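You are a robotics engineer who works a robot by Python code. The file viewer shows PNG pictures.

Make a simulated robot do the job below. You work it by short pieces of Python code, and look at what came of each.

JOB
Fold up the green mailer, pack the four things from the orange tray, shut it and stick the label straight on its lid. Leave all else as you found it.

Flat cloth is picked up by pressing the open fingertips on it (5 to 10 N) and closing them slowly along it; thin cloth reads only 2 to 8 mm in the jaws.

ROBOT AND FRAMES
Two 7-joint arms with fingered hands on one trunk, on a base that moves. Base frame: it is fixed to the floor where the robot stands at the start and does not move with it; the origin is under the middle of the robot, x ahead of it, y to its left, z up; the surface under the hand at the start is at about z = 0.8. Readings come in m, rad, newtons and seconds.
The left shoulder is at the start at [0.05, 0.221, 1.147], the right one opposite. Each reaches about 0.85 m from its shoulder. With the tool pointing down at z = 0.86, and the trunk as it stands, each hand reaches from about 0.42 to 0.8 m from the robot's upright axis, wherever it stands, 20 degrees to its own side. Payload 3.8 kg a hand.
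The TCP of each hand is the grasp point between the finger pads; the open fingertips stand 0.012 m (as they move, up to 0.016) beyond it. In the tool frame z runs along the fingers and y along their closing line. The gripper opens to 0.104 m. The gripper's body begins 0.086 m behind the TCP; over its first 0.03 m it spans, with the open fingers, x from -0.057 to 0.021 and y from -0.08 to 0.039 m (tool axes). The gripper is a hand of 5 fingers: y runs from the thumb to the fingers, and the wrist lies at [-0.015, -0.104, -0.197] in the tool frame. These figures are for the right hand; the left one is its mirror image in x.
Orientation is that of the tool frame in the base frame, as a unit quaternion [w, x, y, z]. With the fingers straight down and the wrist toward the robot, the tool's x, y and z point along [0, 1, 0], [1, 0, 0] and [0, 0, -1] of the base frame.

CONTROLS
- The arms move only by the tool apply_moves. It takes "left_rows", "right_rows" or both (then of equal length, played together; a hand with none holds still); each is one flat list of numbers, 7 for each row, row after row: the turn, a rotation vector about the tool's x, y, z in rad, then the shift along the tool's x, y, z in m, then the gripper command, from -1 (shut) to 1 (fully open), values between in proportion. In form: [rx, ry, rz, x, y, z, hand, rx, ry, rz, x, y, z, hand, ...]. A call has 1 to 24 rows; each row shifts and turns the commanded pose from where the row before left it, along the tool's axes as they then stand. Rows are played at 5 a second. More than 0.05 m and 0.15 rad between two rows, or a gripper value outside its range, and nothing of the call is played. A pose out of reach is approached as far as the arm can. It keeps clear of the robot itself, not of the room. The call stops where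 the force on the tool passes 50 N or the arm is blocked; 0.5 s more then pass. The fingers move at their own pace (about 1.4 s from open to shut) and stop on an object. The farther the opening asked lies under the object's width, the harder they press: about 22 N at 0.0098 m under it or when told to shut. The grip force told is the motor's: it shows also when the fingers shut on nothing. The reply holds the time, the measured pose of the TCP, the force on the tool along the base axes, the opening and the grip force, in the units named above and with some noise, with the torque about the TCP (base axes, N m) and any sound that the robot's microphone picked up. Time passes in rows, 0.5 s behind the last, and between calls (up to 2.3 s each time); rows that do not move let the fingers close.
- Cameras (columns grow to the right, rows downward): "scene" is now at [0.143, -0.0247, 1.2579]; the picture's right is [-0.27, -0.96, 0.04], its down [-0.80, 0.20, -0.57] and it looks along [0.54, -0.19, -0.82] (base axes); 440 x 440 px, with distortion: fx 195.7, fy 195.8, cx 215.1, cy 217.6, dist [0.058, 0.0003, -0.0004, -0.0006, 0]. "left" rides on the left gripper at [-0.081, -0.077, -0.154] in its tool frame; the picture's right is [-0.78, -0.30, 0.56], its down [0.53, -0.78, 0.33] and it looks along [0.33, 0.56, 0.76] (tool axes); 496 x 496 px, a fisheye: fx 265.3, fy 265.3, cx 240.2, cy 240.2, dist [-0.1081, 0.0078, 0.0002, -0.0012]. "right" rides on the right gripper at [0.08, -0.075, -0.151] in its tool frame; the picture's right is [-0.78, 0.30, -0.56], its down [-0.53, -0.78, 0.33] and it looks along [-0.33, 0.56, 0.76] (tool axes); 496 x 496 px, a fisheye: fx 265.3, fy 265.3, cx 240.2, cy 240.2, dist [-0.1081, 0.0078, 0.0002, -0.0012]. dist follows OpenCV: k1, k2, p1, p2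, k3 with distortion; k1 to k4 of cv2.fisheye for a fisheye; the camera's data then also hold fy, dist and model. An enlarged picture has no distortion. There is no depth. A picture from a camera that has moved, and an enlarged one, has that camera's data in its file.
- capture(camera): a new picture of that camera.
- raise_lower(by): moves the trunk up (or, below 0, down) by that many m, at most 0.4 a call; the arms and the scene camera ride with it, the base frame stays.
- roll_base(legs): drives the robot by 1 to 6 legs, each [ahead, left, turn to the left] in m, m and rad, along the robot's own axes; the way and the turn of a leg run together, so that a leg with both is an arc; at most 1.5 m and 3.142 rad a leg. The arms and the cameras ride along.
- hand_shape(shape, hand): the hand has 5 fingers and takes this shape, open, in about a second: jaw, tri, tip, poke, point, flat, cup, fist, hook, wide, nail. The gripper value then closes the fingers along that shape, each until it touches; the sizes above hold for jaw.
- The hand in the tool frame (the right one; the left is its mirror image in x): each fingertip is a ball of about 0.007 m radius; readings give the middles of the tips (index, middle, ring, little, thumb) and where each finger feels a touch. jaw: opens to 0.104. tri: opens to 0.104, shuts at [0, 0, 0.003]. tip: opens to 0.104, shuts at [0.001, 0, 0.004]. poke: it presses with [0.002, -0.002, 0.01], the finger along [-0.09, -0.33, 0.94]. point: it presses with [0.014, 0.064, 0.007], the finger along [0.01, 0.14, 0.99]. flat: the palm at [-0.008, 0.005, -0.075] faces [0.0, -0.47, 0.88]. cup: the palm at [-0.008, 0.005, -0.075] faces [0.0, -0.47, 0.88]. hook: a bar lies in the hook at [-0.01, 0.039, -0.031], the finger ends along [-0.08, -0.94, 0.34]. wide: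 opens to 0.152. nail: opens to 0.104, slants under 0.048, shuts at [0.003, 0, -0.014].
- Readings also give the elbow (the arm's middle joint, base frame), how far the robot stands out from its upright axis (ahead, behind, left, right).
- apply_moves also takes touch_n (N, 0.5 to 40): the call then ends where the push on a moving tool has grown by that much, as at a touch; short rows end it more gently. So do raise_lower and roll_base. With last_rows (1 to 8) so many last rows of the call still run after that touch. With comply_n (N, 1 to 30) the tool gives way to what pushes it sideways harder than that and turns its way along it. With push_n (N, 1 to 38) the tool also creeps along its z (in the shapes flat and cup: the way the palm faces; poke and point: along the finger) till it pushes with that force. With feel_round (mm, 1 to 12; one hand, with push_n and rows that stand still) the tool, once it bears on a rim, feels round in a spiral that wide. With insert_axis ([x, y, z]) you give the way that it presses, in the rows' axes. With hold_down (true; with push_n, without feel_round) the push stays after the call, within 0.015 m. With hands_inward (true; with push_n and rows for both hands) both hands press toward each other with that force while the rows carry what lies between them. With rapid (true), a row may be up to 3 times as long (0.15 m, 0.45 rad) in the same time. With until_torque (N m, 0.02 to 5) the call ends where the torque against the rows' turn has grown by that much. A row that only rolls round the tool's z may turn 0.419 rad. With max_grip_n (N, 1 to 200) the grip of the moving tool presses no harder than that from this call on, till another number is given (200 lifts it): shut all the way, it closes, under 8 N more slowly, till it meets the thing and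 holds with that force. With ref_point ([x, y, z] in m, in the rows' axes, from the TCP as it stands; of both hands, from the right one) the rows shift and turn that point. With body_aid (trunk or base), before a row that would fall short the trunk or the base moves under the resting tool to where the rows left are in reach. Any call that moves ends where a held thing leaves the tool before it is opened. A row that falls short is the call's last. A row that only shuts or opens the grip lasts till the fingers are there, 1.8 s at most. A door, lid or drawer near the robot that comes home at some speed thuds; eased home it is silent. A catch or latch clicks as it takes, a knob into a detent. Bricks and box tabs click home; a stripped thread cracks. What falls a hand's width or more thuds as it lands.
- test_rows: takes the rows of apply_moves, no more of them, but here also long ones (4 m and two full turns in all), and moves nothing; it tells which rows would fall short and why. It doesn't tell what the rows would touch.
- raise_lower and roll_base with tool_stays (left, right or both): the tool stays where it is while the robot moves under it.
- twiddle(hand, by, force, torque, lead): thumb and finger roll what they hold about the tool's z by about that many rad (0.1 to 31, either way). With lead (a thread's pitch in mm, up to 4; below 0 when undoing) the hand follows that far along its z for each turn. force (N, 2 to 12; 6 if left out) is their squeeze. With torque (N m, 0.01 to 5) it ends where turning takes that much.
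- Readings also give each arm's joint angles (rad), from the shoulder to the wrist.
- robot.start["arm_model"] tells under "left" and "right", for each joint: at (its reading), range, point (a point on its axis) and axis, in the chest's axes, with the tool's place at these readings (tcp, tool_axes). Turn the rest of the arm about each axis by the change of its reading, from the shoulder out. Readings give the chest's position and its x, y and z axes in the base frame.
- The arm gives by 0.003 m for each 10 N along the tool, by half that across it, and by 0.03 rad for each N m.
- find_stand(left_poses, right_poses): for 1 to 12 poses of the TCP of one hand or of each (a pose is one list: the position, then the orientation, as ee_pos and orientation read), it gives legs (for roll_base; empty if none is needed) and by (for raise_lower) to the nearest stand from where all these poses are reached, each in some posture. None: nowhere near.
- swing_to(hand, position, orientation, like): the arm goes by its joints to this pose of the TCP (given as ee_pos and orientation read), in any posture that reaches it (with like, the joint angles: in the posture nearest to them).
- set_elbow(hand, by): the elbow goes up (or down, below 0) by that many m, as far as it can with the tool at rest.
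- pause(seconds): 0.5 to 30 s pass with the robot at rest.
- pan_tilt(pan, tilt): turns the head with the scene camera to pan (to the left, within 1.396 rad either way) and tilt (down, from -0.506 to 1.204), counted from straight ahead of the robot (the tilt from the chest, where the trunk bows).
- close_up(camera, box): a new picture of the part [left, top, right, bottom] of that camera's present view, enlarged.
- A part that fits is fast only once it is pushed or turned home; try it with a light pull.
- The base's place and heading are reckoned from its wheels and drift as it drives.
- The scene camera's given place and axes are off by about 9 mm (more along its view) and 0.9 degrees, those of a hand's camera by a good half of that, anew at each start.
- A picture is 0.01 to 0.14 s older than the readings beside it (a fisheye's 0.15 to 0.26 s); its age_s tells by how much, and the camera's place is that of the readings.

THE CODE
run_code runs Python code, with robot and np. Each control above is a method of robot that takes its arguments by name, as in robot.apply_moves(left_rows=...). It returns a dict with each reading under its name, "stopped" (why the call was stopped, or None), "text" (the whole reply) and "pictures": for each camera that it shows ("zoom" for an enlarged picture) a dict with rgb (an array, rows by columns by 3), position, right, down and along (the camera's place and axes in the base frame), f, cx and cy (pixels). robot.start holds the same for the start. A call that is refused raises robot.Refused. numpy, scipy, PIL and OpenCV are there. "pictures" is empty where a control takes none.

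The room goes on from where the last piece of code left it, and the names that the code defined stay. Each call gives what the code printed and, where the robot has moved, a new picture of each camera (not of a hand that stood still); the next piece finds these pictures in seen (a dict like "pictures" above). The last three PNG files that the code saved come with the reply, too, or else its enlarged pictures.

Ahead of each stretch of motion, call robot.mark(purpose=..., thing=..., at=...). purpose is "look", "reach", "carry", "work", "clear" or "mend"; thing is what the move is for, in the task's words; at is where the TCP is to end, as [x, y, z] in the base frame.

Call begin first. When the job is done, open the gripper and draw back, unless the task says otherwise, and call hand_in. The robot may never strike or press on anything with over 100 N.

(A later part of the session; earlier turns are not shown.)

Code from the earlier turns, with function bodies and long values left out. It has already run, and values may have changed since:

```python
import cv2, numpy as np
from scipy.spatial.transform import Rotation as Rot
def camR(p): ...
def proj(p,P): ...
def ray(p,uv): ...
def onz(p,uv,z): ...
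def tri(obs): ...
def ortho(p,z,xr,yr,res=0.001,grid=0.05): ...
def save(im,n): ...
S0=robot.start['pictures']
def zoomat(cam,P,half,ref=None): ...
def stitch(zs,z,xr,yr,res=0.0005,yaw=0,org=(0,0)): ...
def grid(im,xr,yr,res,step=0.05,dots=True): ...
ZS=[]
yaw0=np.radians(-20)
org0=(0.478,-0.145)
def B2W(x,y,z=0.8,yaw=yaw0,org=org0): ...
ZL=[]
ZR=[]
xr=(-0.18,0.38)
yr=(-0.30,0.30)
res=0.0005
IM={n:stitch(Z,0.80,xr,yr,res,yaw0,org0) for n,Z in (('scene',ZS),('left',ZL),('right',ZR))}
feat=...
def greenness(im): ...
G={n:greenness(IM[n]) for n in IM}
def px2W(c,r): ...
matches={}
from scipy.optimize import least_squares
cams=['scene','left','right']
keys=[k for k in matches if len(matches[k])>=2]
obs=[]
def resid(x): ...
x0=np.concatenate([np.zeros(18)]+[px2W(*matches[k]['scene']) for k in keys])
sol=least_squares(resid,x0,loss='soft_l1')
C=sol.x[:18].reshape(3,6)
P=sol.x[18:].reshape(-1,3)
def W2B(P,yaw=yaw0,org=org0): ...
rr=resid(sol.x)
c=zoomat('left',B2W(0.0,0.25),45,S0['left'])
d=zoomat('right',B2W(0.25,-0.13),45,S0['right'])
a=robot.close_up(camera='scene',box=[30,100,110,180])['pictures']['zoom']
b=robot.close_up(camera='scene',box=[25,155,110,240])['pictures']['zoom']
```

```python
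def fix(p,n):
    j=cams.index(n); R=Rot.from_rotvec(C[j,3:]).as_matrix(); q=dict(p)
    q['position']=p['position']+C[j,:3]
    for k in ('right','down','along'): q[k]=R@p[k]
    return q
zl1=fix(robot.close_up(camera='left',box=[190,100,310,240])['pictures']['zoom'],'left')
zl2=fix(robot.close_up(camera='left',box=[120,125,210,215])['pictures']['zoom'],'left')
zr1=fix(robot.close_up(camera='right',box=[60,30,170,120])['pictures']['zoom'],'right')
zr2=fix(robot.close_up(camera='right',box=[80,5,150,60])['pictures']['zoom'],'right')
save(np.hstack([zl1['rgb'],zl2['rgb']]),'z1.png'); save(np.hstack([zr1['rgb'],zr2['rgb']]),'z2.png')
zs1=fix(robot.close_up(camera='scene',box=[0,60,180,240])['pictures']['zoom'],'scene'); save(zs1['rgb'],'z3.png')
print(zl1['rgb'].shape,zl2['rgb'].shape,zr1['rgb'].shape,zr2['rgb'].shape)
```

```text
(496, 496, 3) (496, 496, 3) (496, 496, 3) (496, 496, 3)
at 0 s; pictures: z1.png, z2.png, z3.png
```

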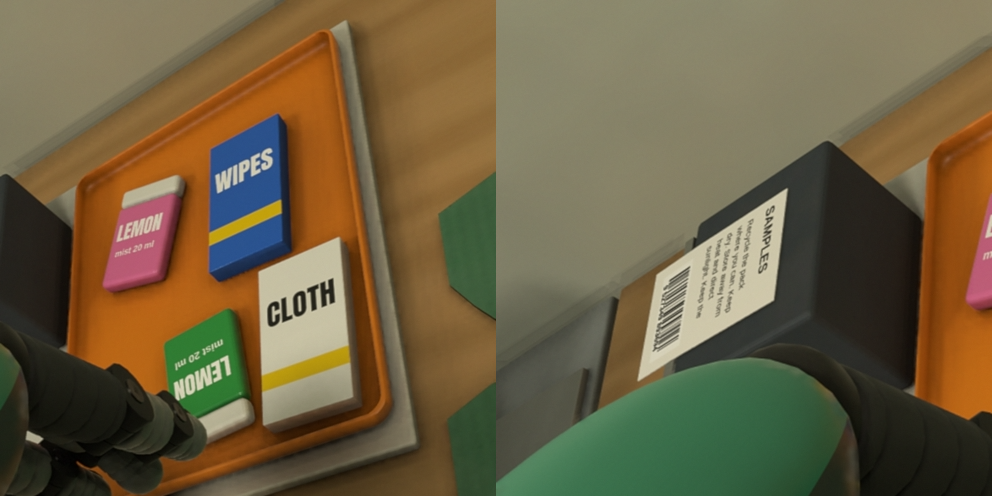

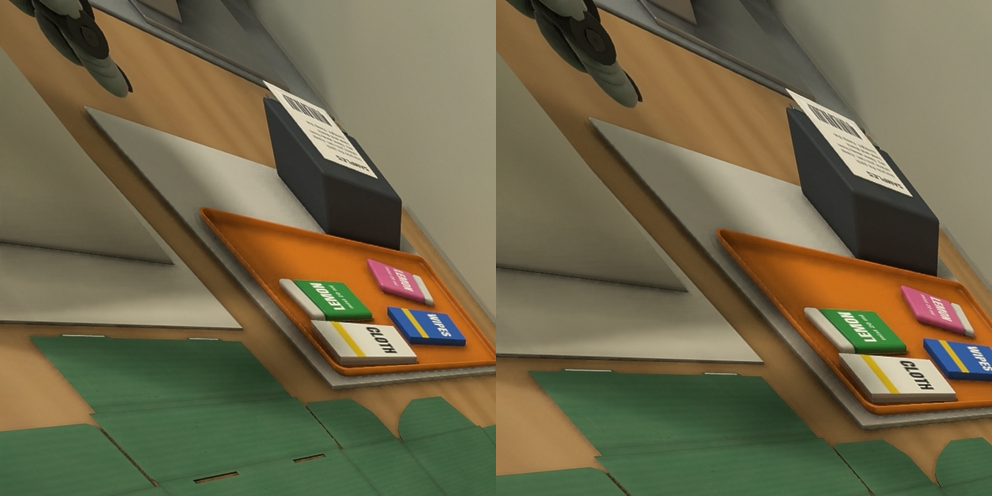

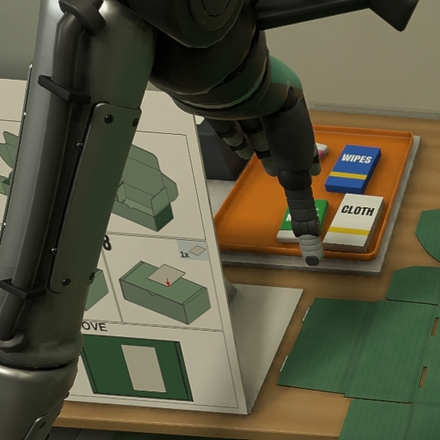

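```python
def T2(name,*obs):
    X,e=tri(obs); print(name,W2B(X),e); return X
T2('cloth far L',(zl1,(259,272)),(zr1,(392,325))); T2('cloth far R',(zl1,(340,237)),(zr1,(416,356))); T2('cloth near R',(zl1,(353,399)),(zr1,(340,357))); T2('cloth near L',(zl1,(263,424)),(zr1,(312,320)))
T2('wipes far L',(zl1,(211,149)),(zr1,(447,313))); T2('wipes far R',(zl1,(278,113)),(zr1,(466,340))); T2('wipes near R',(zl1,(284,238)),(zr1,(412,338))); T2('wipes near L',(zl1,(209,272)),(zr1,(388,308)))
T2('pink near L',(zl1,(104,287)),(zr1,(368,260)));T2('pink far R',(zl1,(180,176)),(zr1,(434,302)))
T2('green far R',(zl1,(231,309)),(zr1,(371,314)));T2('green near R',(zl1,(252,420)),(zr1,(308,316)))
T2('label a',(zl2,(291,188)),(zr2,(416,196))); T2('label b',(zl2,(278,301)),(zr2,(378,183)));T2('label c',(zl2,(141,381)),(zr2,(290,89)));T2('label d',(zl2,(160,274)),(zr2,(349,113)))
T2('block',(zl2,(333,142)),(zr2,(442,217)));T2('block2',(zl2,(312,316)),(zr2,(357,196)))
print('card foot',W2B(onz(zs1,(248,414),0.80)))
# card right edge: lies in plane v=const
for uv in [(248,414),(215,240),(196,130)]:
    d=ray(zs1,uv)[0]; o=zs1['position']; ob=W2B(o); db=W2B(o+d)-ob; t=(0.28-ob[1])/db[1]; print('card edge',ob+db*t)
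for uv in [(0,79),(25,79)]:
    d=ray(zs1,uv)[0]; o=zs1['position']; ob=W2B(o); db=W2B(o+d)-ob; print('top dir',ob,db)
AM=robot.start['arm_model']
def state(r):
    return r
def fk_chest(h,q,full=False):
    m=AM[h]; R=np.eye(3); t=np.zeros(3); pts=[]; axs=[]
    for i in range(7):
        p=R@np.array(m['point'][i])+t; a=R@np.array(m['axis'][i]); a/=np.linalg.norm(a); pts.append(p); axs.append(a)
        Ri=Rot.from_rotvec(a*(q[i]-m['at'][i])).as_matrix(); R=Ri@R; t=Ri@(t-p)+p
    P=R@np.array(m['tcp'])+t; A=R@np.array(m['tool_axes']).T
    return (P,A,np.array(pts),np.array(axs)) if full else (P,A)
r=robot.start
Rc=np.array(r['chest axes']).T; pc=np.array(r['chest position'])
for h in ('left','right'):
    P,A,pts,axs=fk_chest(h,r[h+'_joint angles'],True); print(h,Rc@P+pc,r[h+'_ee_pos']); print(Rc@A); print(pts@Rc.T+pc)
    print('in tool frame',(pts-P)@A, axs@A)
```

```text
cloth far L [0.2552 0.2635 0.8223] [0.0003, 0.0003]
cloth far R [0.2549 0.2094 0.8214] [0.0001, 0.0001]
cloth near R [0.1493 0.2133 0.8181] [0.0003, 0.0003]
cloth near L [0.1521 0.268  0.8189] [0.0007, 0.0007]
wipes far L [0.3815 0.2974 0.8214] [0.0009, 0.0009]
wipes far R [0.3817 0.2443 0.8191] [0.0, 0.0]
wipes near R [0.2768 0.2473 0.8174] [0.0, 0.0]
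wipes near L [0.2785 0.304  0.816 ] [0.0003, 0.0003]
pink near L [0.3121 0.3982 0.8143] [0.0004, 0.0004]
pink far R [0.3808 0.3292 0.8143] [0.0006, 0.0006]
green far R [0.2403 0.2871 0.8178] [0.0, 0.0]
green near R [0.1529 0.273  0.8209] [0.0017, 0.0017]
label a [0.3792 0.4717 0.878 ] [0.0001, 0.0001]
label b [0.3512 0.5148 0.851 ] [0.0073, 0.0073]
label c [0.3065 0.5886 0.8738] [0.0002, 0.0002]
label d [0.3528 0.557  0.8913] [0.001, 0.001]
block [0.3957 0.4426 0.879 ] [0.0018, 0.0018]
block2 [0.2939 0.4557 0.8658] [0.0017, 0.0017]
card foot [-0.1049  0.2756  0.8   ]
card edge [-0.101   0.28    0.7928]
card edge [-0.0118  0.28    0.9539]
card edge [0.0339 0.28   1.0314]
top dir [-0.3562 -0.0081  1.2659] [ 0.633   0.6981 -0.3347]
top dir [-0.3562 -0.0081  1.2659] [ 0.649   0.6804 -0.3403]
left [0.5165 0.035  1.0145] [0.5169, 0.0349, 1.0139]
[[-0.0003  1.     -0.0012]
 [ 1.      0.0002  0.0005]
 [ 0.0006 -0.0012 -1.    ]]
[[0.0503 0.1522 1.1469]
 [0.0503 0.2212 1.1469]
 [0.1168 0.2341 1.0914]
 [0.2893 0.2471 0.9785]
 [0.347  0.1828 1.045 ]
 [0.4122 0.0499 1.2118]
 [0.4453 0.05   1.1679]]
in tool frame [[ 0.1174 -0.4663 -0.1318]
 [ 0.1864 -0.4663 -0.1318]
 [ 0.1992 -0.3997 -0.0763]
 [ 0.2121 -0.2271  0.0364]
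 [ 0.1479 -0.1695 -0.0302]
 [ 0.015  -0.1045 -0.1972]
 [ 0.0151 -0.0714 -0.1533]] [[-1.     -0.0002 -0.0005]
 [ 0.0003  0.6403 -0.7681]
 [-0.1469 -0.7598 -0.6333]
 [-0.8011 -0.2841  0.5267]
 [ 0.5955 -0.2913  0.7486]
 [-0.7538 -0.5247  0.3954]
 [-0.     -0.6018 -0.7986]]
right [ 0.434  -0.3634  1.0125] [0.4338, -0.3655, 1.0115]
[[ 0.0002  1.      0.0003]
 [ 1.     -0.0002  0.0003]
 [ 0.0003  0.0003 -1.    ]]
[[ 0.0503 -0.152   1.1469]
 [ 0.0503 -0.221   1.147 ]
 [ 0.0338 -0.299   1.1833]
 [ 0.0242 -0.4864  1.2696]
 [ 0.131  -0.4682  1.2576]
 [ 0.3295 -0.3785  1.2096]
 [ 0.3625 -0.3784  1.1657]]
in tool frame [[ 0.2114 -0.3836 -0.1345]
 [ 0.1424 -0.3836 -0.1346]
 [ 0.0644 -0.4001 -0.1709]
 [-0.1229 -0.4097 -0.2573]
 [-0.1048 -0.3028 -0.2452]
 [-0.015  -0.1044 -0.1972]
 [-0.015  -0.0714 -0.1533]] [[-1.      0.0002 -0.0003]
 [-0.0003 -0.91    0.4146]
 [-0.89   -0.1888 -0.4151]
 [ 0.417   0.031  -0.9084]
 [ 0.4027  0.8897  0.2153]
 [-0.8219  0.4549 -0.3428]
 [-0.      0.6018  0.7987]]
at 0 s; pictures: none, as the robot has not moved
```

```python
a=robot.close_up(camera='scene',box=[290,20,440,180])['pictures']['zoom']; b=robot.close_up(camera='scene',box=[60,20,200,180])['pictures']['zoom']
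save(np.hstack([a['rgb'],b['rgb']]),'z1.png')
a=robot.close_up(camera='right',box=[190,180,400,390])['pictures']['zoom']; b=robot.close_up(camera='right',box=[190,335,250,395])['pictures']['zoom']
save(np.hstack([a['rgb'],b['rgb']]),'z2.png')
a=robot.close_up(camera='right',box=[240,195,320,275])['pictures']['zoom']; b=robot.close_up(camera='scene',box=[300,100,370,170])['pictures']['zoom']
save(np.hstack([a['rgb'],cv2.resize(b['rgb'],(496,496))]),'z3.png')
```

```text
at 0 s; pictures: z1.png, z2.png, z3.png
```

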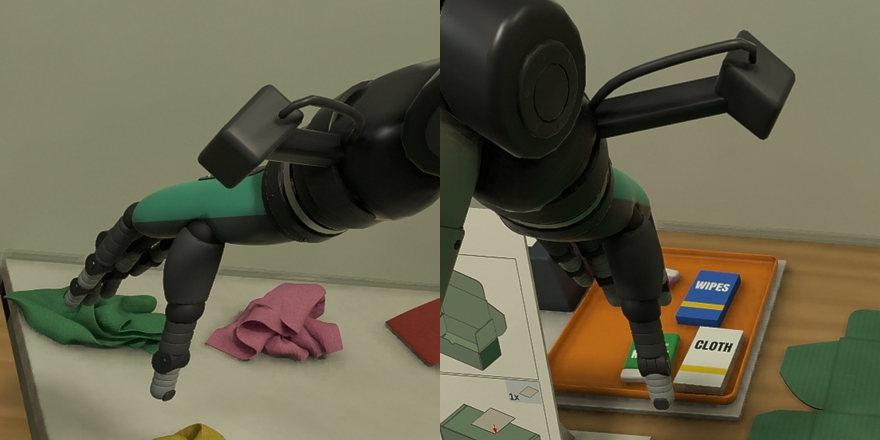

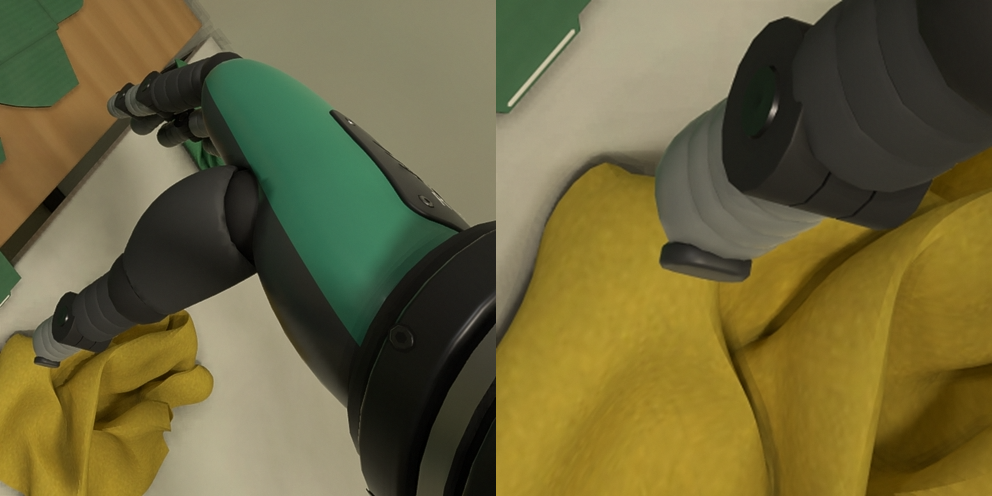

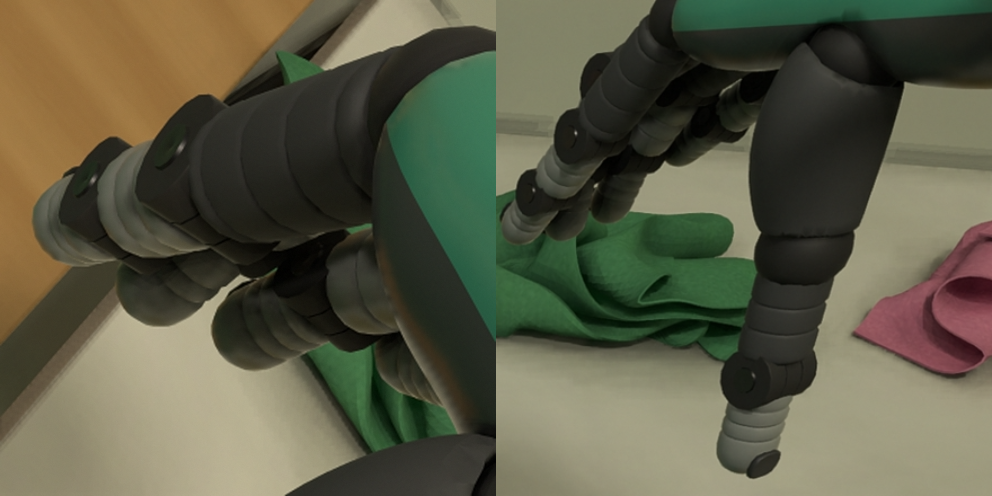

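```python
def Rq(q): return Rot.from_quat([q[1],q[2],q[3],q[0]]).as_matrix()
def qR(R):
    x,y,z,w=Rot.from_matrix(R).as_quat(); return [w,x,y,z]
def tips(r,h): return np.array(r[h+'_ee_pos'])+np.array(r[h+'_fingertips'])@Rq(r[h+'_orientation']).T
def mark_pts(p,Ps,col=(255,0,0),rad=None):
    im=p['rgb'].copy() if isinstance(p,dict) else p
    for P in np.reshape(Ps,(-1,3)):
        u,v=proj(p,P); d=(P-p['position'])@p['along']
        if np.isfinite(u) and abs(u)<5000 and abs(v)<5000:
            cv2.circle(im,(int(round(u)),int(round(v))),2,col,-1)
            if rad: cv2.circle(im,(int(round(u)),int(round(v))),int(rad*p['f']/d),col,1)
    return im
zs=fix(robot.close_up(camera='scene',box=[300,100,370,170])['pictures']['zoom'],'scene')
zr=fix(robot.close_up(camera='right',box=[190,180,400,390])['pictures']['zoom'],'right')
zs2=fix(robot.close_up(camera='scene',box=[90,100,160,170])['pictures']['zoom'],'scene')
zl=fix(robot.close_up(camera='left',box=[100,180,300,380])['pictures']['zoom'],'left')
r=robot.start
save(np.hstack([cv2.resize(mark_pts(zs,tips(r,'right'),rad=0.007),(496,496)),mark_pts(zr,tips(r,'right'),rad=0.007)]),'z1.png')
save(np.hstack([cv2.resize(mark_pts(zs2,tips(r,'left'),rad=0.007),(496,496)),mark_pts(zl,tips(r,'left'),rad=0.007)]),'z2.png')
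k=440/496
Rr=Rq(r['right_orientation']); Pr=np.array(r['right_ee_pos'])
for n,a,b in [('th tip',(250,448),(50,345)),('th IP',(272,380),(80,322)),('th MCP',(308,258),(125,280)),('th base',(345,65),(230,210)),('ix tip',(20,228),(120,103)),('ix DIP',(42,188),(133,102)),('ix PIP',(90,135),(160,95)),('ix MCP',(195,10),(230,85))]:
    X,e=tri([(zs,(a[0]*k,a[1]*k)),(zr,b)]); print(n,(X-Pr)@Rr,e)
```

```text
th tip [ 0.0003 -0.0536  0.0078] [0.0004, 0.0004]
th IP [ 0.0004 -0.0458 -0.01  ] [0.0006, 0.0006]
th MCP [ 0.0081 -0.0376 -0.0441] [0.0024, 0.0024]
th base [ 0.0165 -0.0253 -0.0885] [0.0006, 0.0006]
ix tip [0.0033 0.0688 0.0148] [0.0007, 0.0007]
ix DIP [ 0.0055  0.0621 -0.0022] [0.0012, 0.0012]
ix PIP [ 0.0054  0.0537 -0.0254] [0.0003, 0.0003]
ix MCP [ 0.0077  0.0338 -0.0713] [0.0011, 0.0011]
at 0 s; pictures: z1.png, z2.png
```

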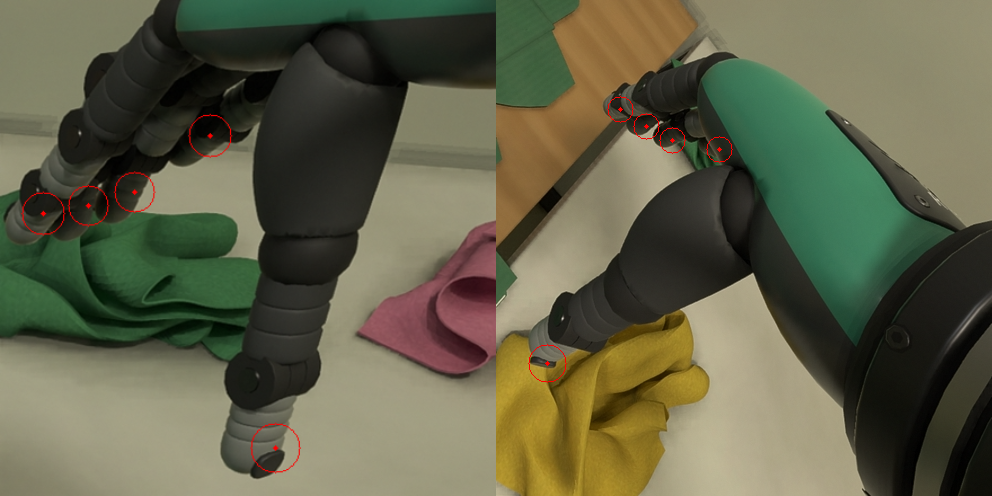

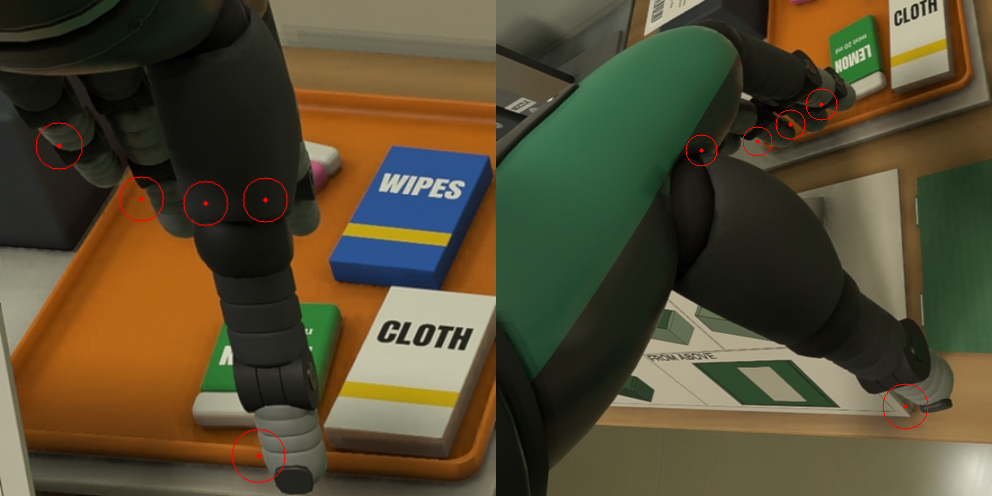

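```python
def unfix(p,n):
    j=cams.index(n); R=Rot.from_rotvec(C[j,3:]).as_matrix().T; q=dict(p)
    q['position']=p['position']-C[j,:3]
    for k_ in ('right','down','along'): q[k_]=R@p[k_]
    return q
zs,zs2,zr,zl=unfix(zs,'scene'),unfix(zs2,'scene'),unfix(zr,'right'),unfix(zl,'left')
TN=np.array([[0.006,0.0585,0.003],[-0.011,0.059,0.0035],[-0.028,0.06,0],[-0.0435,0.057,-0.019],[0,-0.0595,0.0025]])
def tipsN(r,h): return np.array(r[h+'_ee_pos'])+(TN*([1,1,1] if h=='right' else [-1,1,1]))@Rq(r[h+'_orientation']).T
tr=tipsN(robot.start,'right'); tl=tipsN(robot.start,'left')
k=440/496
KN=[]  # (cam, picture, uv, world point, sigma m)
for i,uv in ((4,(246,446)),(0,(22,227)),(1,(66,222)),(2,(116,205)),(3,(186,150))): KN.append(('scene',zs,np.array(uv)*k,tr[i],0.001))
for i,uv in ((4,(297,465)),(0,(300,217)),(2,(180,218)),(3,(103,168))): KN.append(('scene',zs2,np.array(uv)*k,tl[i],0.001))
for i,uv in ((4,(48,347)),(0,(119,103)),(1,(144,121)),(2,(170,135))): KN.append(('right',zr,np.array(uv),tr[i],0.001))
for i,uv in ((4,(437,388)),(0,(343,95)),(1,(312,113)),(2,(278,133))): KN.append(('left',zl,np.array(uv),tl[i],0.001))
KN=[(cams.index(n),p['position'].copy(),camR(p),ray(p,uv)[0],P,s) for n,p,uv,P,s in KN]
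OB=[(i,j,S0[cams[j]]['position'],camR(S0[cams[j]]),d) for i,j,d in obs]
def corr(Cc,j,pos,Rw,d):
    return pos+Cc[j,:3]@Rw, Rot.from_rotvec(Cc[j,3:]@Rw).apply(d)
def resid2(x):
    Cc=x[:18].reshape(3,6); P=x[18:].reshape(-1,3); out=[]
    for i,j,pos,Rw,d in OB:
        o,dd=corr(Cc,j,pos,Rw,d); v=P[i]-o; v/=np.linalg.norm(v); out+=list(np.cross(v,dd)/0.0008)
    for j,pos,Rw,d,X,s in KN:
        o,dd=corr(Cc,j,pos,Rw,d); out+=list(np.cross(X-o,dd)/s)
    for j,(sp,sr) in enumerate(((0.007,0.01),(0.004,0.006),(0.004,0.006))):
        out+=list(Cc[j,:3]/sp)+list(Cc[j,3:]/sr)
    return np.array(out)
sol=least_squares(resid2,np.concatenate([np.zeros(18),P.ravel()]),loss='soft_l1',max_nfev=40)
CC=sol.x[:18].reshape(3,6); P2=sol.x[18:].reshape(-1,3); print(CC)
rr=resid2(sol.x); print(np.linalg.norm(rr[3*len(OB):3*len(OB)+3*len(KN)].reshape(-1,3),axis=1))
for i,k_ in enumerate(keys): print(k_,W2B(P2[i]))
def fix(p,n):
    j=cams.index(n); Rw=camR(p); R=Rot.from_rotvec(CC[j,3:]@Rw).as_matrix(); q=dict(p)
    q['position']=p['position']+CC[j,:3]@Rw
    for i,k_ in enumerate(('right','down','along')): q[k_]=R@Rw[i]
    return q
k=440/496
for n,a,b in [('th tip',(246,446),(48,347)),('th nail',(268,463),(45,362)),('th IP',(272,380),(80,322)),('th MCP',(308,258),(135,282)),('th base',(345,65),(230,210)),('ix tip',(20,228),(120,103)),('ix DIP',(42,188),(133,102)),('ix PIP',(90,135),(160,95)),('ix MCP',(195,10),(230,85))]:
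    X,e=tri([(fix(zs,'scene'),(a[0]*k,a[1]*k)),(fix(zr,'right'),b)]); print(n,(X-Pr)@Rr,e)
```

```text
Traceback (most recent call last):
  File "code12", line 30, in <module>
    sol=least_squares(resid2,np.concatenate([np.zeros(18),P.ravel()]),loss='soft_l1',max_nfev=40)
  File "code12", line 24, in resid2
    o,dd=corr(Cc,j,pos,Rw,d); v=P[i]-o; v/=np.linalg.norm(v); out+=list(np.cross(v,dd)/0.0008)
                                ~^^^
IndexError: index 1 is out of bounds for axis 0 with size 1
at 0 s; pictures: none, as the robot has not moved
```

```python
P0=np.array([px2W(*matches[k_]['scene']) for k_ in keys])
sol=least_squares(resid2,np.concatenate([np.zeros(18),P0.ravel()]),loss='soft_l1',max_nfev=40)
CC=sol.x[:18].reshape(3,6); P2=sol.x[18:].reshape(-1,3); print(CC)
rr=resid2(sol.x); print(np.linalg.norm(rr[3*len(OB):3*len(OB)+3*len(KN)].reshape(-1,3),axis=1))
for i,k_ in enumerate(keys): print(k_,W2B(P2[i]))
def fix(p,n):
    j=cams.index(n); Rw=camR(p); R=Rot.from_rotvec(CC[j,3:]@Rw).as_matrix(); q=dict(p)
    q['position']=p['position']+CC[j,:3]@Rw
    for i,k_ in enumerate(('right','down','along')): q[k_]=R@Rw[i]
    return q
k=440/496
for n,a,b in [('th tip',(246,446),(48,347)),('th nail',(268,463),(45,362)),('th IP',(272,380),(80,322)),('th MCP',(308,258),(135,282)),('th base',(345,65),(230,210)),('ix tip',(20,228),(120,103)),('ix DIP',(42,188),(133,102)),('ix PIP',(90,135),(160,95)),('ix MCP',(195,10),(230,85))]:
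    X,e=tri([(fix(zs,'scene'),(a[0]*k,a[1]*k)),(fix(zr,'right'),b)]); print(n,(X-Pr)@Rr,e)
```

```text
[[ 0.0029 -0.0012 -0.0241 -0.0073  0.0099 -0.005 ]
 [-0.0035  0.0051  0.0009  0.004   0.0021  0.0073]
 [ 0.0014  0.0007 -0.0145  0.0067  0.0003  0.0005]]
[1.5231 1.5019 1.1808 1.0791 0.3882 0.6035 1.5132 1.1445 0.9477 1.7927 1.491  1.4499 0.7735 1.5832 1.1164 2.924  2.606 ]
tuckL [0.3521 0.0893 0.8001]
tuckR [ 0.3547 -0.1059  0.7995]
lidL [0.2929 0.0968 0.7994]
lidR [ 0.2907 -0.1143  0.799 ]
wingL1 [0.2636 0.1632 0.8   ]
wingL2 [0.2121 0.1634 0.7997]
wingR1 [ 0.259  -0.1797  0.8004]
wingR2 [ 0.2065 -0.1792  0.8002]
bwL [0.1497 0.1    0.7988]
bwR [ 0.1459 -0.1129  0.7994]
earBL1 [0.1307 0.1771 0.8002]
earBL2 [0.0779 0.1768 0.7995]
earBR1 [ 0.1249 -0.1895  0.8008]
earBR2 [ 0.0726 -0.1879  0.7995]
owL1 [0.0743 0.1878 0.7998]
owR1 [ 0.0687 -0.1981  0.8006]
iwL1 [0.0681 0.2665 0.8002]
iwL2 [-0.069   0.2689  0.8001]
iwR1 [ 0.0602 -0.2772  0.8012]
iwR2 [-0.078  -0.2748  0.8019]
owL2 [-0.0771  0.1891  0.8   ]
owR2 [-0.0829 -0.1955  0.8009]
earFL [-0.0813  0.1799  0.8   ]
earFR [-0.0862 -0.186   0.8012]
earFL2 [-0.1346  0.1798  0.8014]
earFR2 [-0.1385 -0.1867  0.8013]
sL1a [0.0518 0.1053 0.8   ]
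sL1b [0.0222 0.1054 0.7999]
sL2a [-0.0268  0.1065  0.8003]
sL2b [-0.0567  0.1067  0.8001]
sR1a [ 0.049  -0.115   0.8005]
sR1b [ 0.019  -0.115   0.8003]
sR2a [-0.0303 -0.1137  0.8006]
sR2b [-0.0597 -0.1137  0.8003]
cardb [0.0815 0.2861 0.7999]
mat [0.1209 0.1942 0.7984]
th tip [ 0.0024 -0.061  -0.0009] [0.0011, 0.0011]
th nail [-0.0005 -0.0667  0.001 ] [0.0003, 0.0003]
th IP [ 0.0007 -0.0525 -0.0176] [0.0006, 0.0006]
th MCP [ 0.0039 -0.0418 -0.0499] [0.0015, 0.0015]
th base [ 0.018  -0.0323 -0.0981] [0.0005, 0.0005]
ix tip [0.0032 0.0642 0.008 ] [0.0006, 0.0006]
ix DIP [ 0.0054  0.0574 -0.0094] [0.0015, 0.0015]
ix PIP [ 0.0054  0.0487 -0.0331] [0.0006, 0.0006]
ix MCP [ 0.008   0.0283 -0.08  ] [0.0014, 0.0014]
at 0 s; pictures: none, as the robot has not moved
```

```python
F={k_:P2[i] for i,k_ in enumerate(keys)}
cen=(F['sL1a']+F['sL2b']+F['sR1a']+F['sR2b'])/4
dv=(F['sL1a']+F['sL2b']-F['sR1a']-F['sR2b']); yawB=np.arctan2(-dv[0],dv[1]); print(cen,np.degrees(yawB))
def Rz(a): return Rot.from_rotvec([0,0,a]).as_matrix()
BOX={'o':np.array([cen[0],cen[1],0.800]),'yaw':yawB}
def bw(p,B=None):
    B=B or BOX; return np.asarray(p,float)@Rz(B['yaw']).T+B['o']
def wb(p,B=None):
    B=B or BOX; return (np.asarray(p,float)-B['o'])@Rz(B['yaw'])
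for k_ in F: print(k_,wb(F[k_]))
R0=np.array([[0,1,0],[1,0,0],[0,0,-1.]]).T
def ori(yaw=0,pitch=0,roll=0):
    # box frame; yaw to the left, pitch lifts tool y (fingers point ahead), roll about tool y
    return Rz(np.radians(yaw))@R0@Rot.from_rotvec([-np.radians(pitch),0,0]).as_matrix()@Rot.from_rotvec([0,np.radians(roll),0]).as_matrix()
print(ori(0,30,0), ori(0,0,30))
def pose(p,R): return list(bw(p))+qR(Rz(BOX['yaw'])@R)
for u in (0.2,0.25,0.3,0.33,0.36,0.4):
    for pit in (0,-15):
        try:
            r=robot.find_stand(right_poses=[pose([u,-0.05,0.0],ori(0,pit))]); print(u,pit,r['text'] if isinstance(r,dict) else r)
        except Exception as e: print(u,e)
```

```text
[ 0.4729 -0.1476  0.8002] -20.751789332234868
tuckL [0.3548 0.0982 0.0001]
tuckR [ 0.3599 -0.097  -0.0005]
lidL [ 0.2955  0.1048 -0.0006]
lidR [ 0.296  -0.1063 -0.001 ]
wingL1 [0.2653 0.1708 0.    ]
wingL2 [ 0.2138  0.1704 -0.0003]
wingR1 [ 0.2652 -0.1721  0.0004]
wingR2 [ 0.2127 -0.1722  0.0002]
bwL [ 0.1522  0.1062 -0.0012]
bwR [ 0.1512 -0.1068 -0.0006]
earBL1 [0.1322 0.183  0.0002]
earBL2 [ 0.0794  0.182  -0.0005]
earBR1 [ 0.1313 -0.1836  0.0008]
earBR2 [ 0.0789 -0.1827 -0.0005]
owL1 [ 0.0756  0.1929 -0.0002]
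owR1 [ 0.0752 -0.1929  0.0006]
iwL1 [0.0685 0.2716 0.0002]
iwL2 [-0.0687  0.2722  0.0001]
iwR1 [ 0.0677 -0.2722  0.0012]
iwR2 [-0.0705 -0.2715  0.0019]
owL2 [-0.0757  0.1923  0.    ]
owR2 [-0.0765 -0.1923  0.0009]
earFL [-0.0798  0.183   0.    ]
earFR [-0.0799 -0.1829  0.0012]
earFL2 [-0.1331  0.1822  0.0014]
earFR2 [-0.1322 -0.1843  0.0013]
sL1a [0.0542 0.1102 0.    ]
sL1b [ 0.0247  0.1099 -0.0001]
sL2a [-0.0244  0.1104  0.0003]
sL2b [-0.0542  0.1102  0.0001]
sR1a [ 0.0543 -0.1101  0.0005]
sR1b [ 0.0243 -0.1105  0.0003]
sR2a [-0.025  -0.1099  0.0006]
sR2b [-0.0543 -0.1103  0.0003]
cardb [ 0.0816  0.2914 -0.0001]
mat [ 0.1222  0.2    -0.0016]
[[ 0.     0.866  0.5  ]
 [ 1.     0.     0.   ]
 [ 0.     0.5   -0.866]] [[ 0.     1.     0.   ]
 [ 0.866  0.     0.5  ]
 [ 0.5    0.    -0.866]]
0.2 0 legs: []
by: -0.1
0.2 -15 legs: [[0.075, 0.0, 0.0]]
by: 0.0
0.25 0 legs: []
by: -0.1
0.25 -15 legs: [[0.075, 0.0, 0.0]]
by: -0.1
0.3 0 legs: [[0.075, 0.0, 0.0]]
by: -0.1
0.3 -15 legs: [[0.075, 0.0, 0.0]]
by: -0.2
0.33 0 legs: [[0.075, 0.0, 0.0]]
by: -0.1
0.33 -15 legs: [[0.15, 0.075, 0.0]]
by: -0.1
0.36 0 legs: [[0.075, 0.0, 0.0]]
by: -0.2
0.36 -15 legs: [[0.15, 0.075, 0.0], [0.0, 0.0, 0.262]]
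by: -0.1
0.4 0 legs: [[0.075, 0.0, 0.0], [0.0, 0.0, 0.262]]
by: -0.2
0.4 -15 legs: [[0.075, -0.075, 0.0], [0.0, 0.0, 0.524]]
by: -0.2
at 0 s; pictures: scene
```

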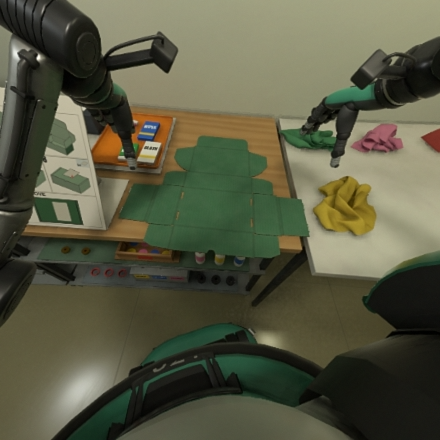

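```python
a=fix(robot.close_up(camera='scene',box=[110,225,320,375])['pictures']['zoom'],'scene'); save(a['rgb'],'z1.png'); za=a
b=fix(robot.close_up(camera='left',box=[300,330,496,480])['pictures']['zoom'],'left'); save(b['rgb'],'z2.png'); zb=b
c=fix(robot.close_up(camera='right',box=[0,260,170,440])['pictures']['zoom'],'right'); save(c['rgb'],'z3.png'); zc=c
```

```text
at 0 s; pictures: z1.png, z2.png, z3.png
```

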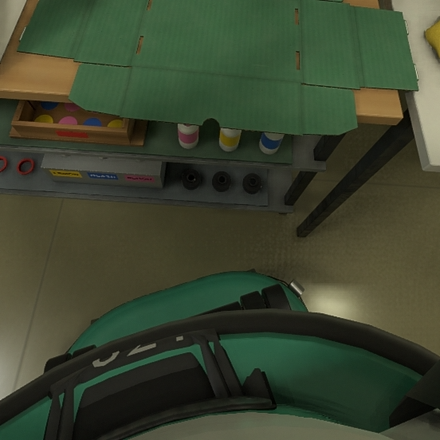

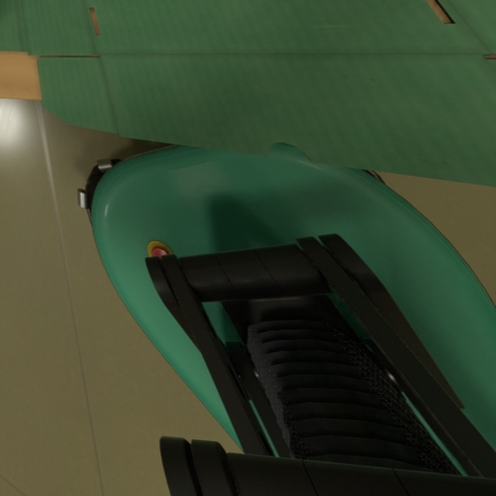

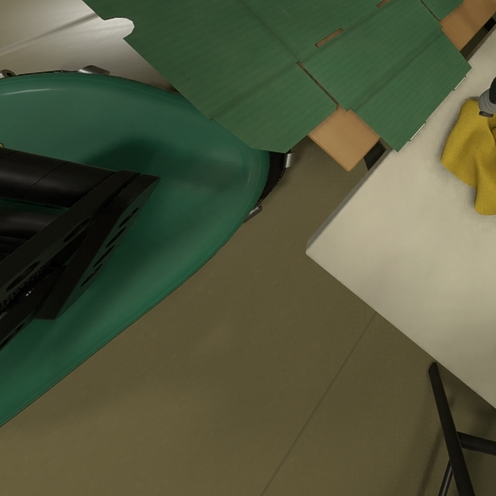

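```python
print('bench foot',wb(onz(za,(288,214),0.0)),'white foot',wb(onz(za,(301,237),0.0)))
for z in (0.1,0.15,0.2,0.25): print('low shelf',z,wb(onz(za,(150,202),z)))
for z in (0.35,0.4,0.45,0.5): print('mid shelf',z,wb(onz(za,(240,167),z)))
print('white corner',wb(onz(zc,(306,251),0.8)), 'bench corner',wb(onz(zc,(348,170),0.798)))
X,e=tri([(za,(296,288)),(zc,(288,160))]); print('base lidar',X,e)
X,e=tri([(za,(282,287)),(zc,(158,178))]); print('knee R',X,e)
X,e=tri([(zb,(338,236)),(zc,(158,178))]); print('knee R',X,e)
for uv in ((150,150),(200,144),(360,168),(95,200)): print(onz(zb,uv,0.25))
print('robot in box frame',wb([0,0,0.8]))
```

```text
bench foot [-0.0458 -0.2447 -0.8   ] white foot [-0.1057 -0.2817 -0.8   ]
low shelf 0.1 [-0.0755  0.1516 -0.7   ]
low shelf 0.15 [-0.0878  0.145  -0.65  ]
low shelf 0.2 [-0.1     0.1383 -0.6   ]
low shelf 0.25 [-0.1123  0.1317 -0.55  ]
mid shelf 0.35 [-0.0409 -0.0704 -0.45  ]
mid shelf 0.4 [-0.0584 -0.0668 -0.4   ]
mid shelf 0.45 [-0.0758 -0.0633 -0.35  ]
mid shelf 0.5 [-0.0932 -0.0598 -0.3   ]
white corner [-0.1683 -0.2682  0.    ] bench corner [-0.11   -0.2432 -0.002 ]
base lidar [ 0.1556 -0.2767  0.1541] [0.0002, 0.0002]
knee R [ 0.1659 -0.1582  0.5471] [0.0154, 0.0154]
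knee R [ 0.1506 -0.1283  0.4467] [0.0003, 0.0003]
[0.2382 0.0443 0.25  ]
[ 0.2275 -0.054   0.25  ]
[ 0.1472 -0.2507  0.25  ]
[0.1767 0.2182 0.25  ]
robot in box frame [-0.4945 -0.0295  0.    ]
at 0 s; pictures: none, as the robot has not moved
```

```python
def pose_from(stand,p,R):
    # pose as it would be for a robot standing at stand=(u,v,dyaw) in the box frame, mapped to where the robot is now
    Rs=Rz(np.radians(stand[2])); q=(np.array(p,float)-[stand[0],stand[1],0])@Rs+[0.001,0.0024,0.8]
    return list(q)+qR(Rs.T@R)
def fs(stand,L=None,Rr=None):
    kw={}
    if L: kw['left_poses']=[pose_from(stand,*x) for x in L]
    if Rr: kw['right_poses']=[pose_from(stand,*x) for x in Rr]
    r=robot.find_stand(**kw); return r.get('legs'),r.get('by')
for D in (0.46,0.44,0.42):
  for v in (0.0,0.06):
    st=(-D,v,0)
    print(D,v,'tuck',[fs(st,None,[([0.35,-0.07,0.012],ori(y,p))]) for y,p in ((0,-8),(0,5))])
    print('     hold',[fs(st,[([0.0,0.06,0.012],ori(y,p))],None) for y,p in ((0,0),(-40,10),(-70,10))])
```

```text
0.46 0.0 tuck [([[0.15, 0.075, 0.0]], -0.1), ([[0.075, 0.075, 0.0]], -0.2)]
     hold [([], 0.0), ([], 0.0), ([], 0.0)]
0.46 0.06 tuck [([[0.15, 0.075, 0.0]], -0.1), ([[0.075, 0.0, 0.0]], -0.2)]
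     hold [([], 0.0), ([], 0.0), ([], 0.0)]
0.44 0.0 tuck [([[0.15, 0.075, 0.0]], -0.1), ([[0.15, 0.075, 0.0]], 0.0)]
     hold [([], 0.0), ([], 0.0), ([], 0.0)]
0.44 0.06 tuck [([[0.15, 0.075, 0.0]], -0.1), ([[0.15, 0.075, 0.0]], 0.0)]
     hold [([], 0.0), ([], 0.0), ([], 0.0)]
0.42 0.0 tuck [([[0.075, 0.075, 0.0]], -0.2), ([[0.075, 0.075, 0.0]], -0.1)]
     hold [([], 0.0), ([], 0.0), ([], 0.0)]
0.42 0.06 tuck [([[0.075, 0.0, 0.0]], -0.2), ([[0.075, 0.0, 0.0]], -0.1)]
     hold [([], 0.0), ([], 0.0), ([], 0.0)]
at 0 s; pictures: scene
```

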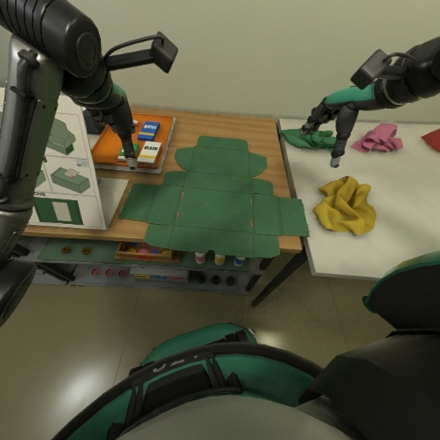

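```python
q=np.array(AM['right']['at'])
for q4 in (0.035,0.2,0.4,0.6,1.0,2.0,2.5):
    q[3]=q4; P_,A_,pts,axs=fk_chest('right',q,True); print(q4,np.linalg.norm(pts[5]-pts[1]))
def fsW(h,p,R):
    r=robot.find_stand(**{h+'_poses':[list(p)+qR(R)]}); return r.get('legs'),r.get('by')
for x in np.arange(0.60,0.84,0.02):
    print(round(x,2),fsW('right',[x,-0.2,0.812],ori(0,0)),fsW('right',[x,-0.2,0.812],ori(0,20)))
```

```text
0.035 0.6209304328578684
0.2 0.6228082231748296
0.4 0.6194242638708682
0.6 0.6098722308173905
1.0 0.5727111973010784
2.0 0.3859472581356923
2.5 0.2539399532958508
0.6 ([], 0.0) ([], 0.0)
0.62 ([], 0.0) ([], 0.0)
0.64 ([], -0.1) ([], 0.0)
0.66 ([], -0.1) ([], 0.0)
0.68 ([], -0.1) ([], 0.0)
0.7 ([[0.075, 0.0, 0.0]], 0.0) ([], -0.1)
0.72 ([], -0.2) ([], -0.1)
0.74 ([[0.075, 0.0, 0.0]], -0.1) ([], -0.1)
0.76 ([[0.075, 0.0, 0.0]], -0.1) ([], -0.2)
0.78 ([[0.075, 0.0, 0.0]], -0.2) ([], -0.2)
0.8 ([[0.075, 0.0, 0.0]], -0.2) ([], -0.2)
0.82 ([[0.15, 0.075, 0.0]], -0.1) ([[0.075, 0.0, 0.0]], -0.1)
at 0 s; pictures: scene
```

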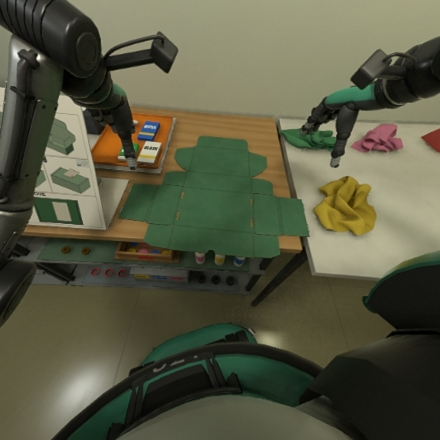

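```python
S=dict(robot.start)
def upd(r,show=True,hands=('left','right')):
    for k_,v in r.items():
        if k_ not in ('pictures','text'): S[k_]=v
    S['text']=r.get('text')
    if show:
        print('t',r.get('time_s'),'stopped:',r.get('stopped'))
        for h in hands:
            if h+'_ee_pos' in r:
                print(' ',h,'box',wb(r[h+'_ee_pos']),'F',np.array(r[h+'_ft_force'])@Rz(BOX['yaw']),'w',r[h+'_gripper_width'],'gf',r[h+'_finger_force'],'q',r[h+'_joint angles'])
        known=('time_s','left_','right_','trunk','robot x','stands','chest','head')
        for l in r['text'].split('\n'):
            if not l.startswith(known) or 'touch' in l or 'mean' in l: print('  |',l)
    return r
tgt=bw([-0.535,-0.02,0])[:2]; th=BOX['yaw']+0.001
d=tgt-np.array([0.001,0.0024])
# arc: displacement = V(th) @ [ahead,left]
V=np.array([[np.sin(th),-(1-np.cos(th))],[1-np.cos(th),np.sin(th)]])/th
leg=np.linalg.solve(V,d); print(tgt,leg,th)
robot.mark(purpose='reach',thing='green mailer',at=[0.46,-0.135,1.014])
r=upd(robot.roll_base(legs=[[float(leg[0]),float(leg[1]),float(th)]])); print(r['text'])
robot.mark(purpose='look',thing='green mailer',at=[0.46,-0.135,1.014])
r=upd(robot.pan_tilt(pan=0.0,tilt=0.75))
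```

```text
[-0.0345  0.0233] [-0.0388  0.0142] -0.3611870495277339
t 2.2 stopped: None
  left box [-0.0169  0.0093  0.2147] F [ 0.5512 -0.3258 -0.1   ] w 0.1034 gf 0.1 q [1.016, 0.148, -0.627, 1.916, 0.279, -2.005, 0.717]
  right box [-0.1036 -0.3896  0.2115] F [-0.5965 -0.1191  1.1   ] w 0.1035 gf 0.1 q [0.571, 2.044, -0.417, 2.234, 1.588, -0.785, 0.606]
time_s: 2.2
left_ee_pos: [0.4604, -0.1329, 1.0147]
left_orientation: [0.0, 0.825, 0.565, 0.0]
left_ft_force: [0.4, -0.5, -0.1]
left_torque: [0.0, -0.02, 0.04]
left_gripper_width: 0.1034
left_finger_force: 0.1
left_shape: jaw
left_fingertips: [[-0.0062, 0.0584, 0.0034], [0.0108, 0.0593, 0.003], [0.0281, 0.0599, -0.0002], [0.0431, 0.0577, -0.0192], [-0.0003, -0.0591, 0.0025]]
left_joint angles: [1.016, 0.148, -0.627, 1.916, 0.279, -2.005, 0.717]
left_elbow: [0.3236, 0.1493, 0.9761]
right_ee_pos: [0.238, -0.4752, 1.0115]
right_orientation: [0.0, 0.825, 0.565, -0.001]
right_ft_force: [-0.6, 0.1, 1.1]
right_torque: [-0.03, -0.02, -0.01]
right_gripper_width: 0.1035
right_finger_force: 0.1
right_shape: jaw
right_fingertips: [[0.0062, 0.0576, 0.0027], [-0.0116, 0.0592, 0.0032], [-0.0277, 0.0595, 0.0002], [-0.0442, 0.0569, -0.0184], [-0.0001, -0.0596, 0.0026]]
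right_joint angles: [0.571, 2.044, -0.417, 2.234, 1.588, -0.785, 0.606]
right_elbow: [-0.1846, -0.4439, 1.2683]
trunk travel left (down, up): [-0.225, 0.231]
robot x, y, heading: [-0.0371, 0.0216, -0.366]
stands out: [0.594, 0.368, 0.345, 0.563]
chest position: [-0.0239, 0.017, 1.1523]
chest axes: [[0.9229, -0.3582, -0.1414], [0.3619, 0.9322, 0.0001], [0.1318, -0.0513, 0.9899]]
head pan, tilt: [-0.279, 0.826]
t 3.4 stopped: None
  left box [-0.0172  0.0093  0.215 ] F [ 0.1742  0.3868 -0.3   ] w 0.1034 gf 0.0 q [1.016, 0.148, -0.627, 1.916, 0.279, -2.005, 0.717]
  right box [-0.1039 -0.3896  0.2118] F [-0.2451 -0.1998 -0.4   ] w 0.1035 gf 0.1 q [0.571, 2.044, -0.417, 2.234, 1.588, -0.785, 0.606]
at 3 s; pictures: scene, right, left
```

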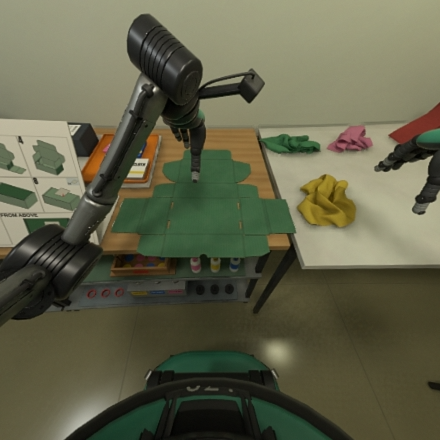

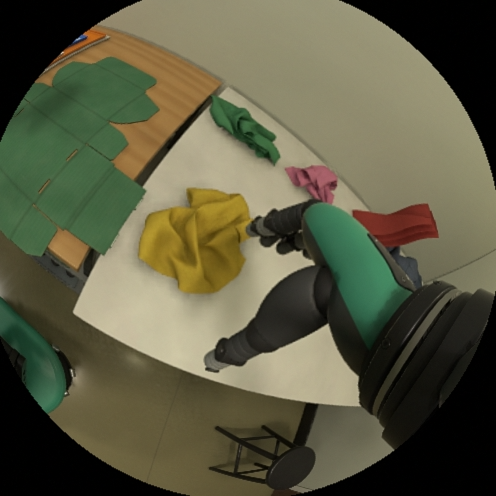

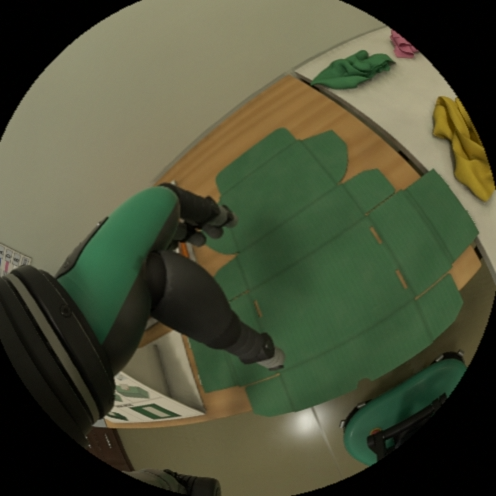

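```python
def cap(cam): return fix(robot.capture(camera=cam)['pictures'][cam],cam)
def zoom(cam,box): return fix(robot.close_up(camera=cam,box=[int(b) for b in box])['pictures']['zoom'],cam)
def zoomP(cam,P,half,ref=None):
    p=ref if ref is not None else cap(cam)
    u,v=proj(p,P); n=p['rgb'].shape[0]
    l=int(np.clip(u-half,0,n-2*half)); t=int(np.clip(v-half,0,n-2*half))
    return zoom(cam,[l,t,l+2*half,t+2*half])
a=zoom('scene',[0,115,90,205]); b=zoom('scene',[0,170,100,270]); c=zoom('left',[90,350,220,440])
save(np.hstack([cv2.resize(a['rgb'],(660,660)),cv2.resize(b['rgb'],(660,660))]),'z1.png'); save(c['rgb'],'z2.png')
cardpics=(a,b,c)
ps=cap('scene'); pl=cap('left'); pr=cap('right')
def topview(cam,ref,pts,half,w=0.0,xr=(-0.18,0.38),yr=(-0.30,0.30),res=0.0005):
    Z=[zoomP(cam,bw([x,y,w]),half,ref) for x,y in pts]
    return stitch(Z,BOX['o'][2]+w,xr,yr,res,BOX['yaw'],BOX['o'][:2])
IM2={'scene':topview('scene',ps,[(x,y) for x in (-0.06,0.1,0.28) for y in (-0.18,0,0.18)],40),
     'left':topview('left',pl,[(x,y) for x in (-0.06,0.1,0.28) for y in (-0.18,0,0.18)],65),
     'right':topview('right',pr,[(x,y) for x in (-0.06,0.1,0.28) for y in (-0.18,0,0.18)],60)}
save(np.hstack([cv2.resize(grid(IM2[n],xr,yr,res),None,fx=0.55,fy=0.55,interpolation=cv2.INTER_AREA) for n in IM2]),'z3.png')
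```

```text
at 3 s; pictures: z1.png, z2.png, z3.png
```

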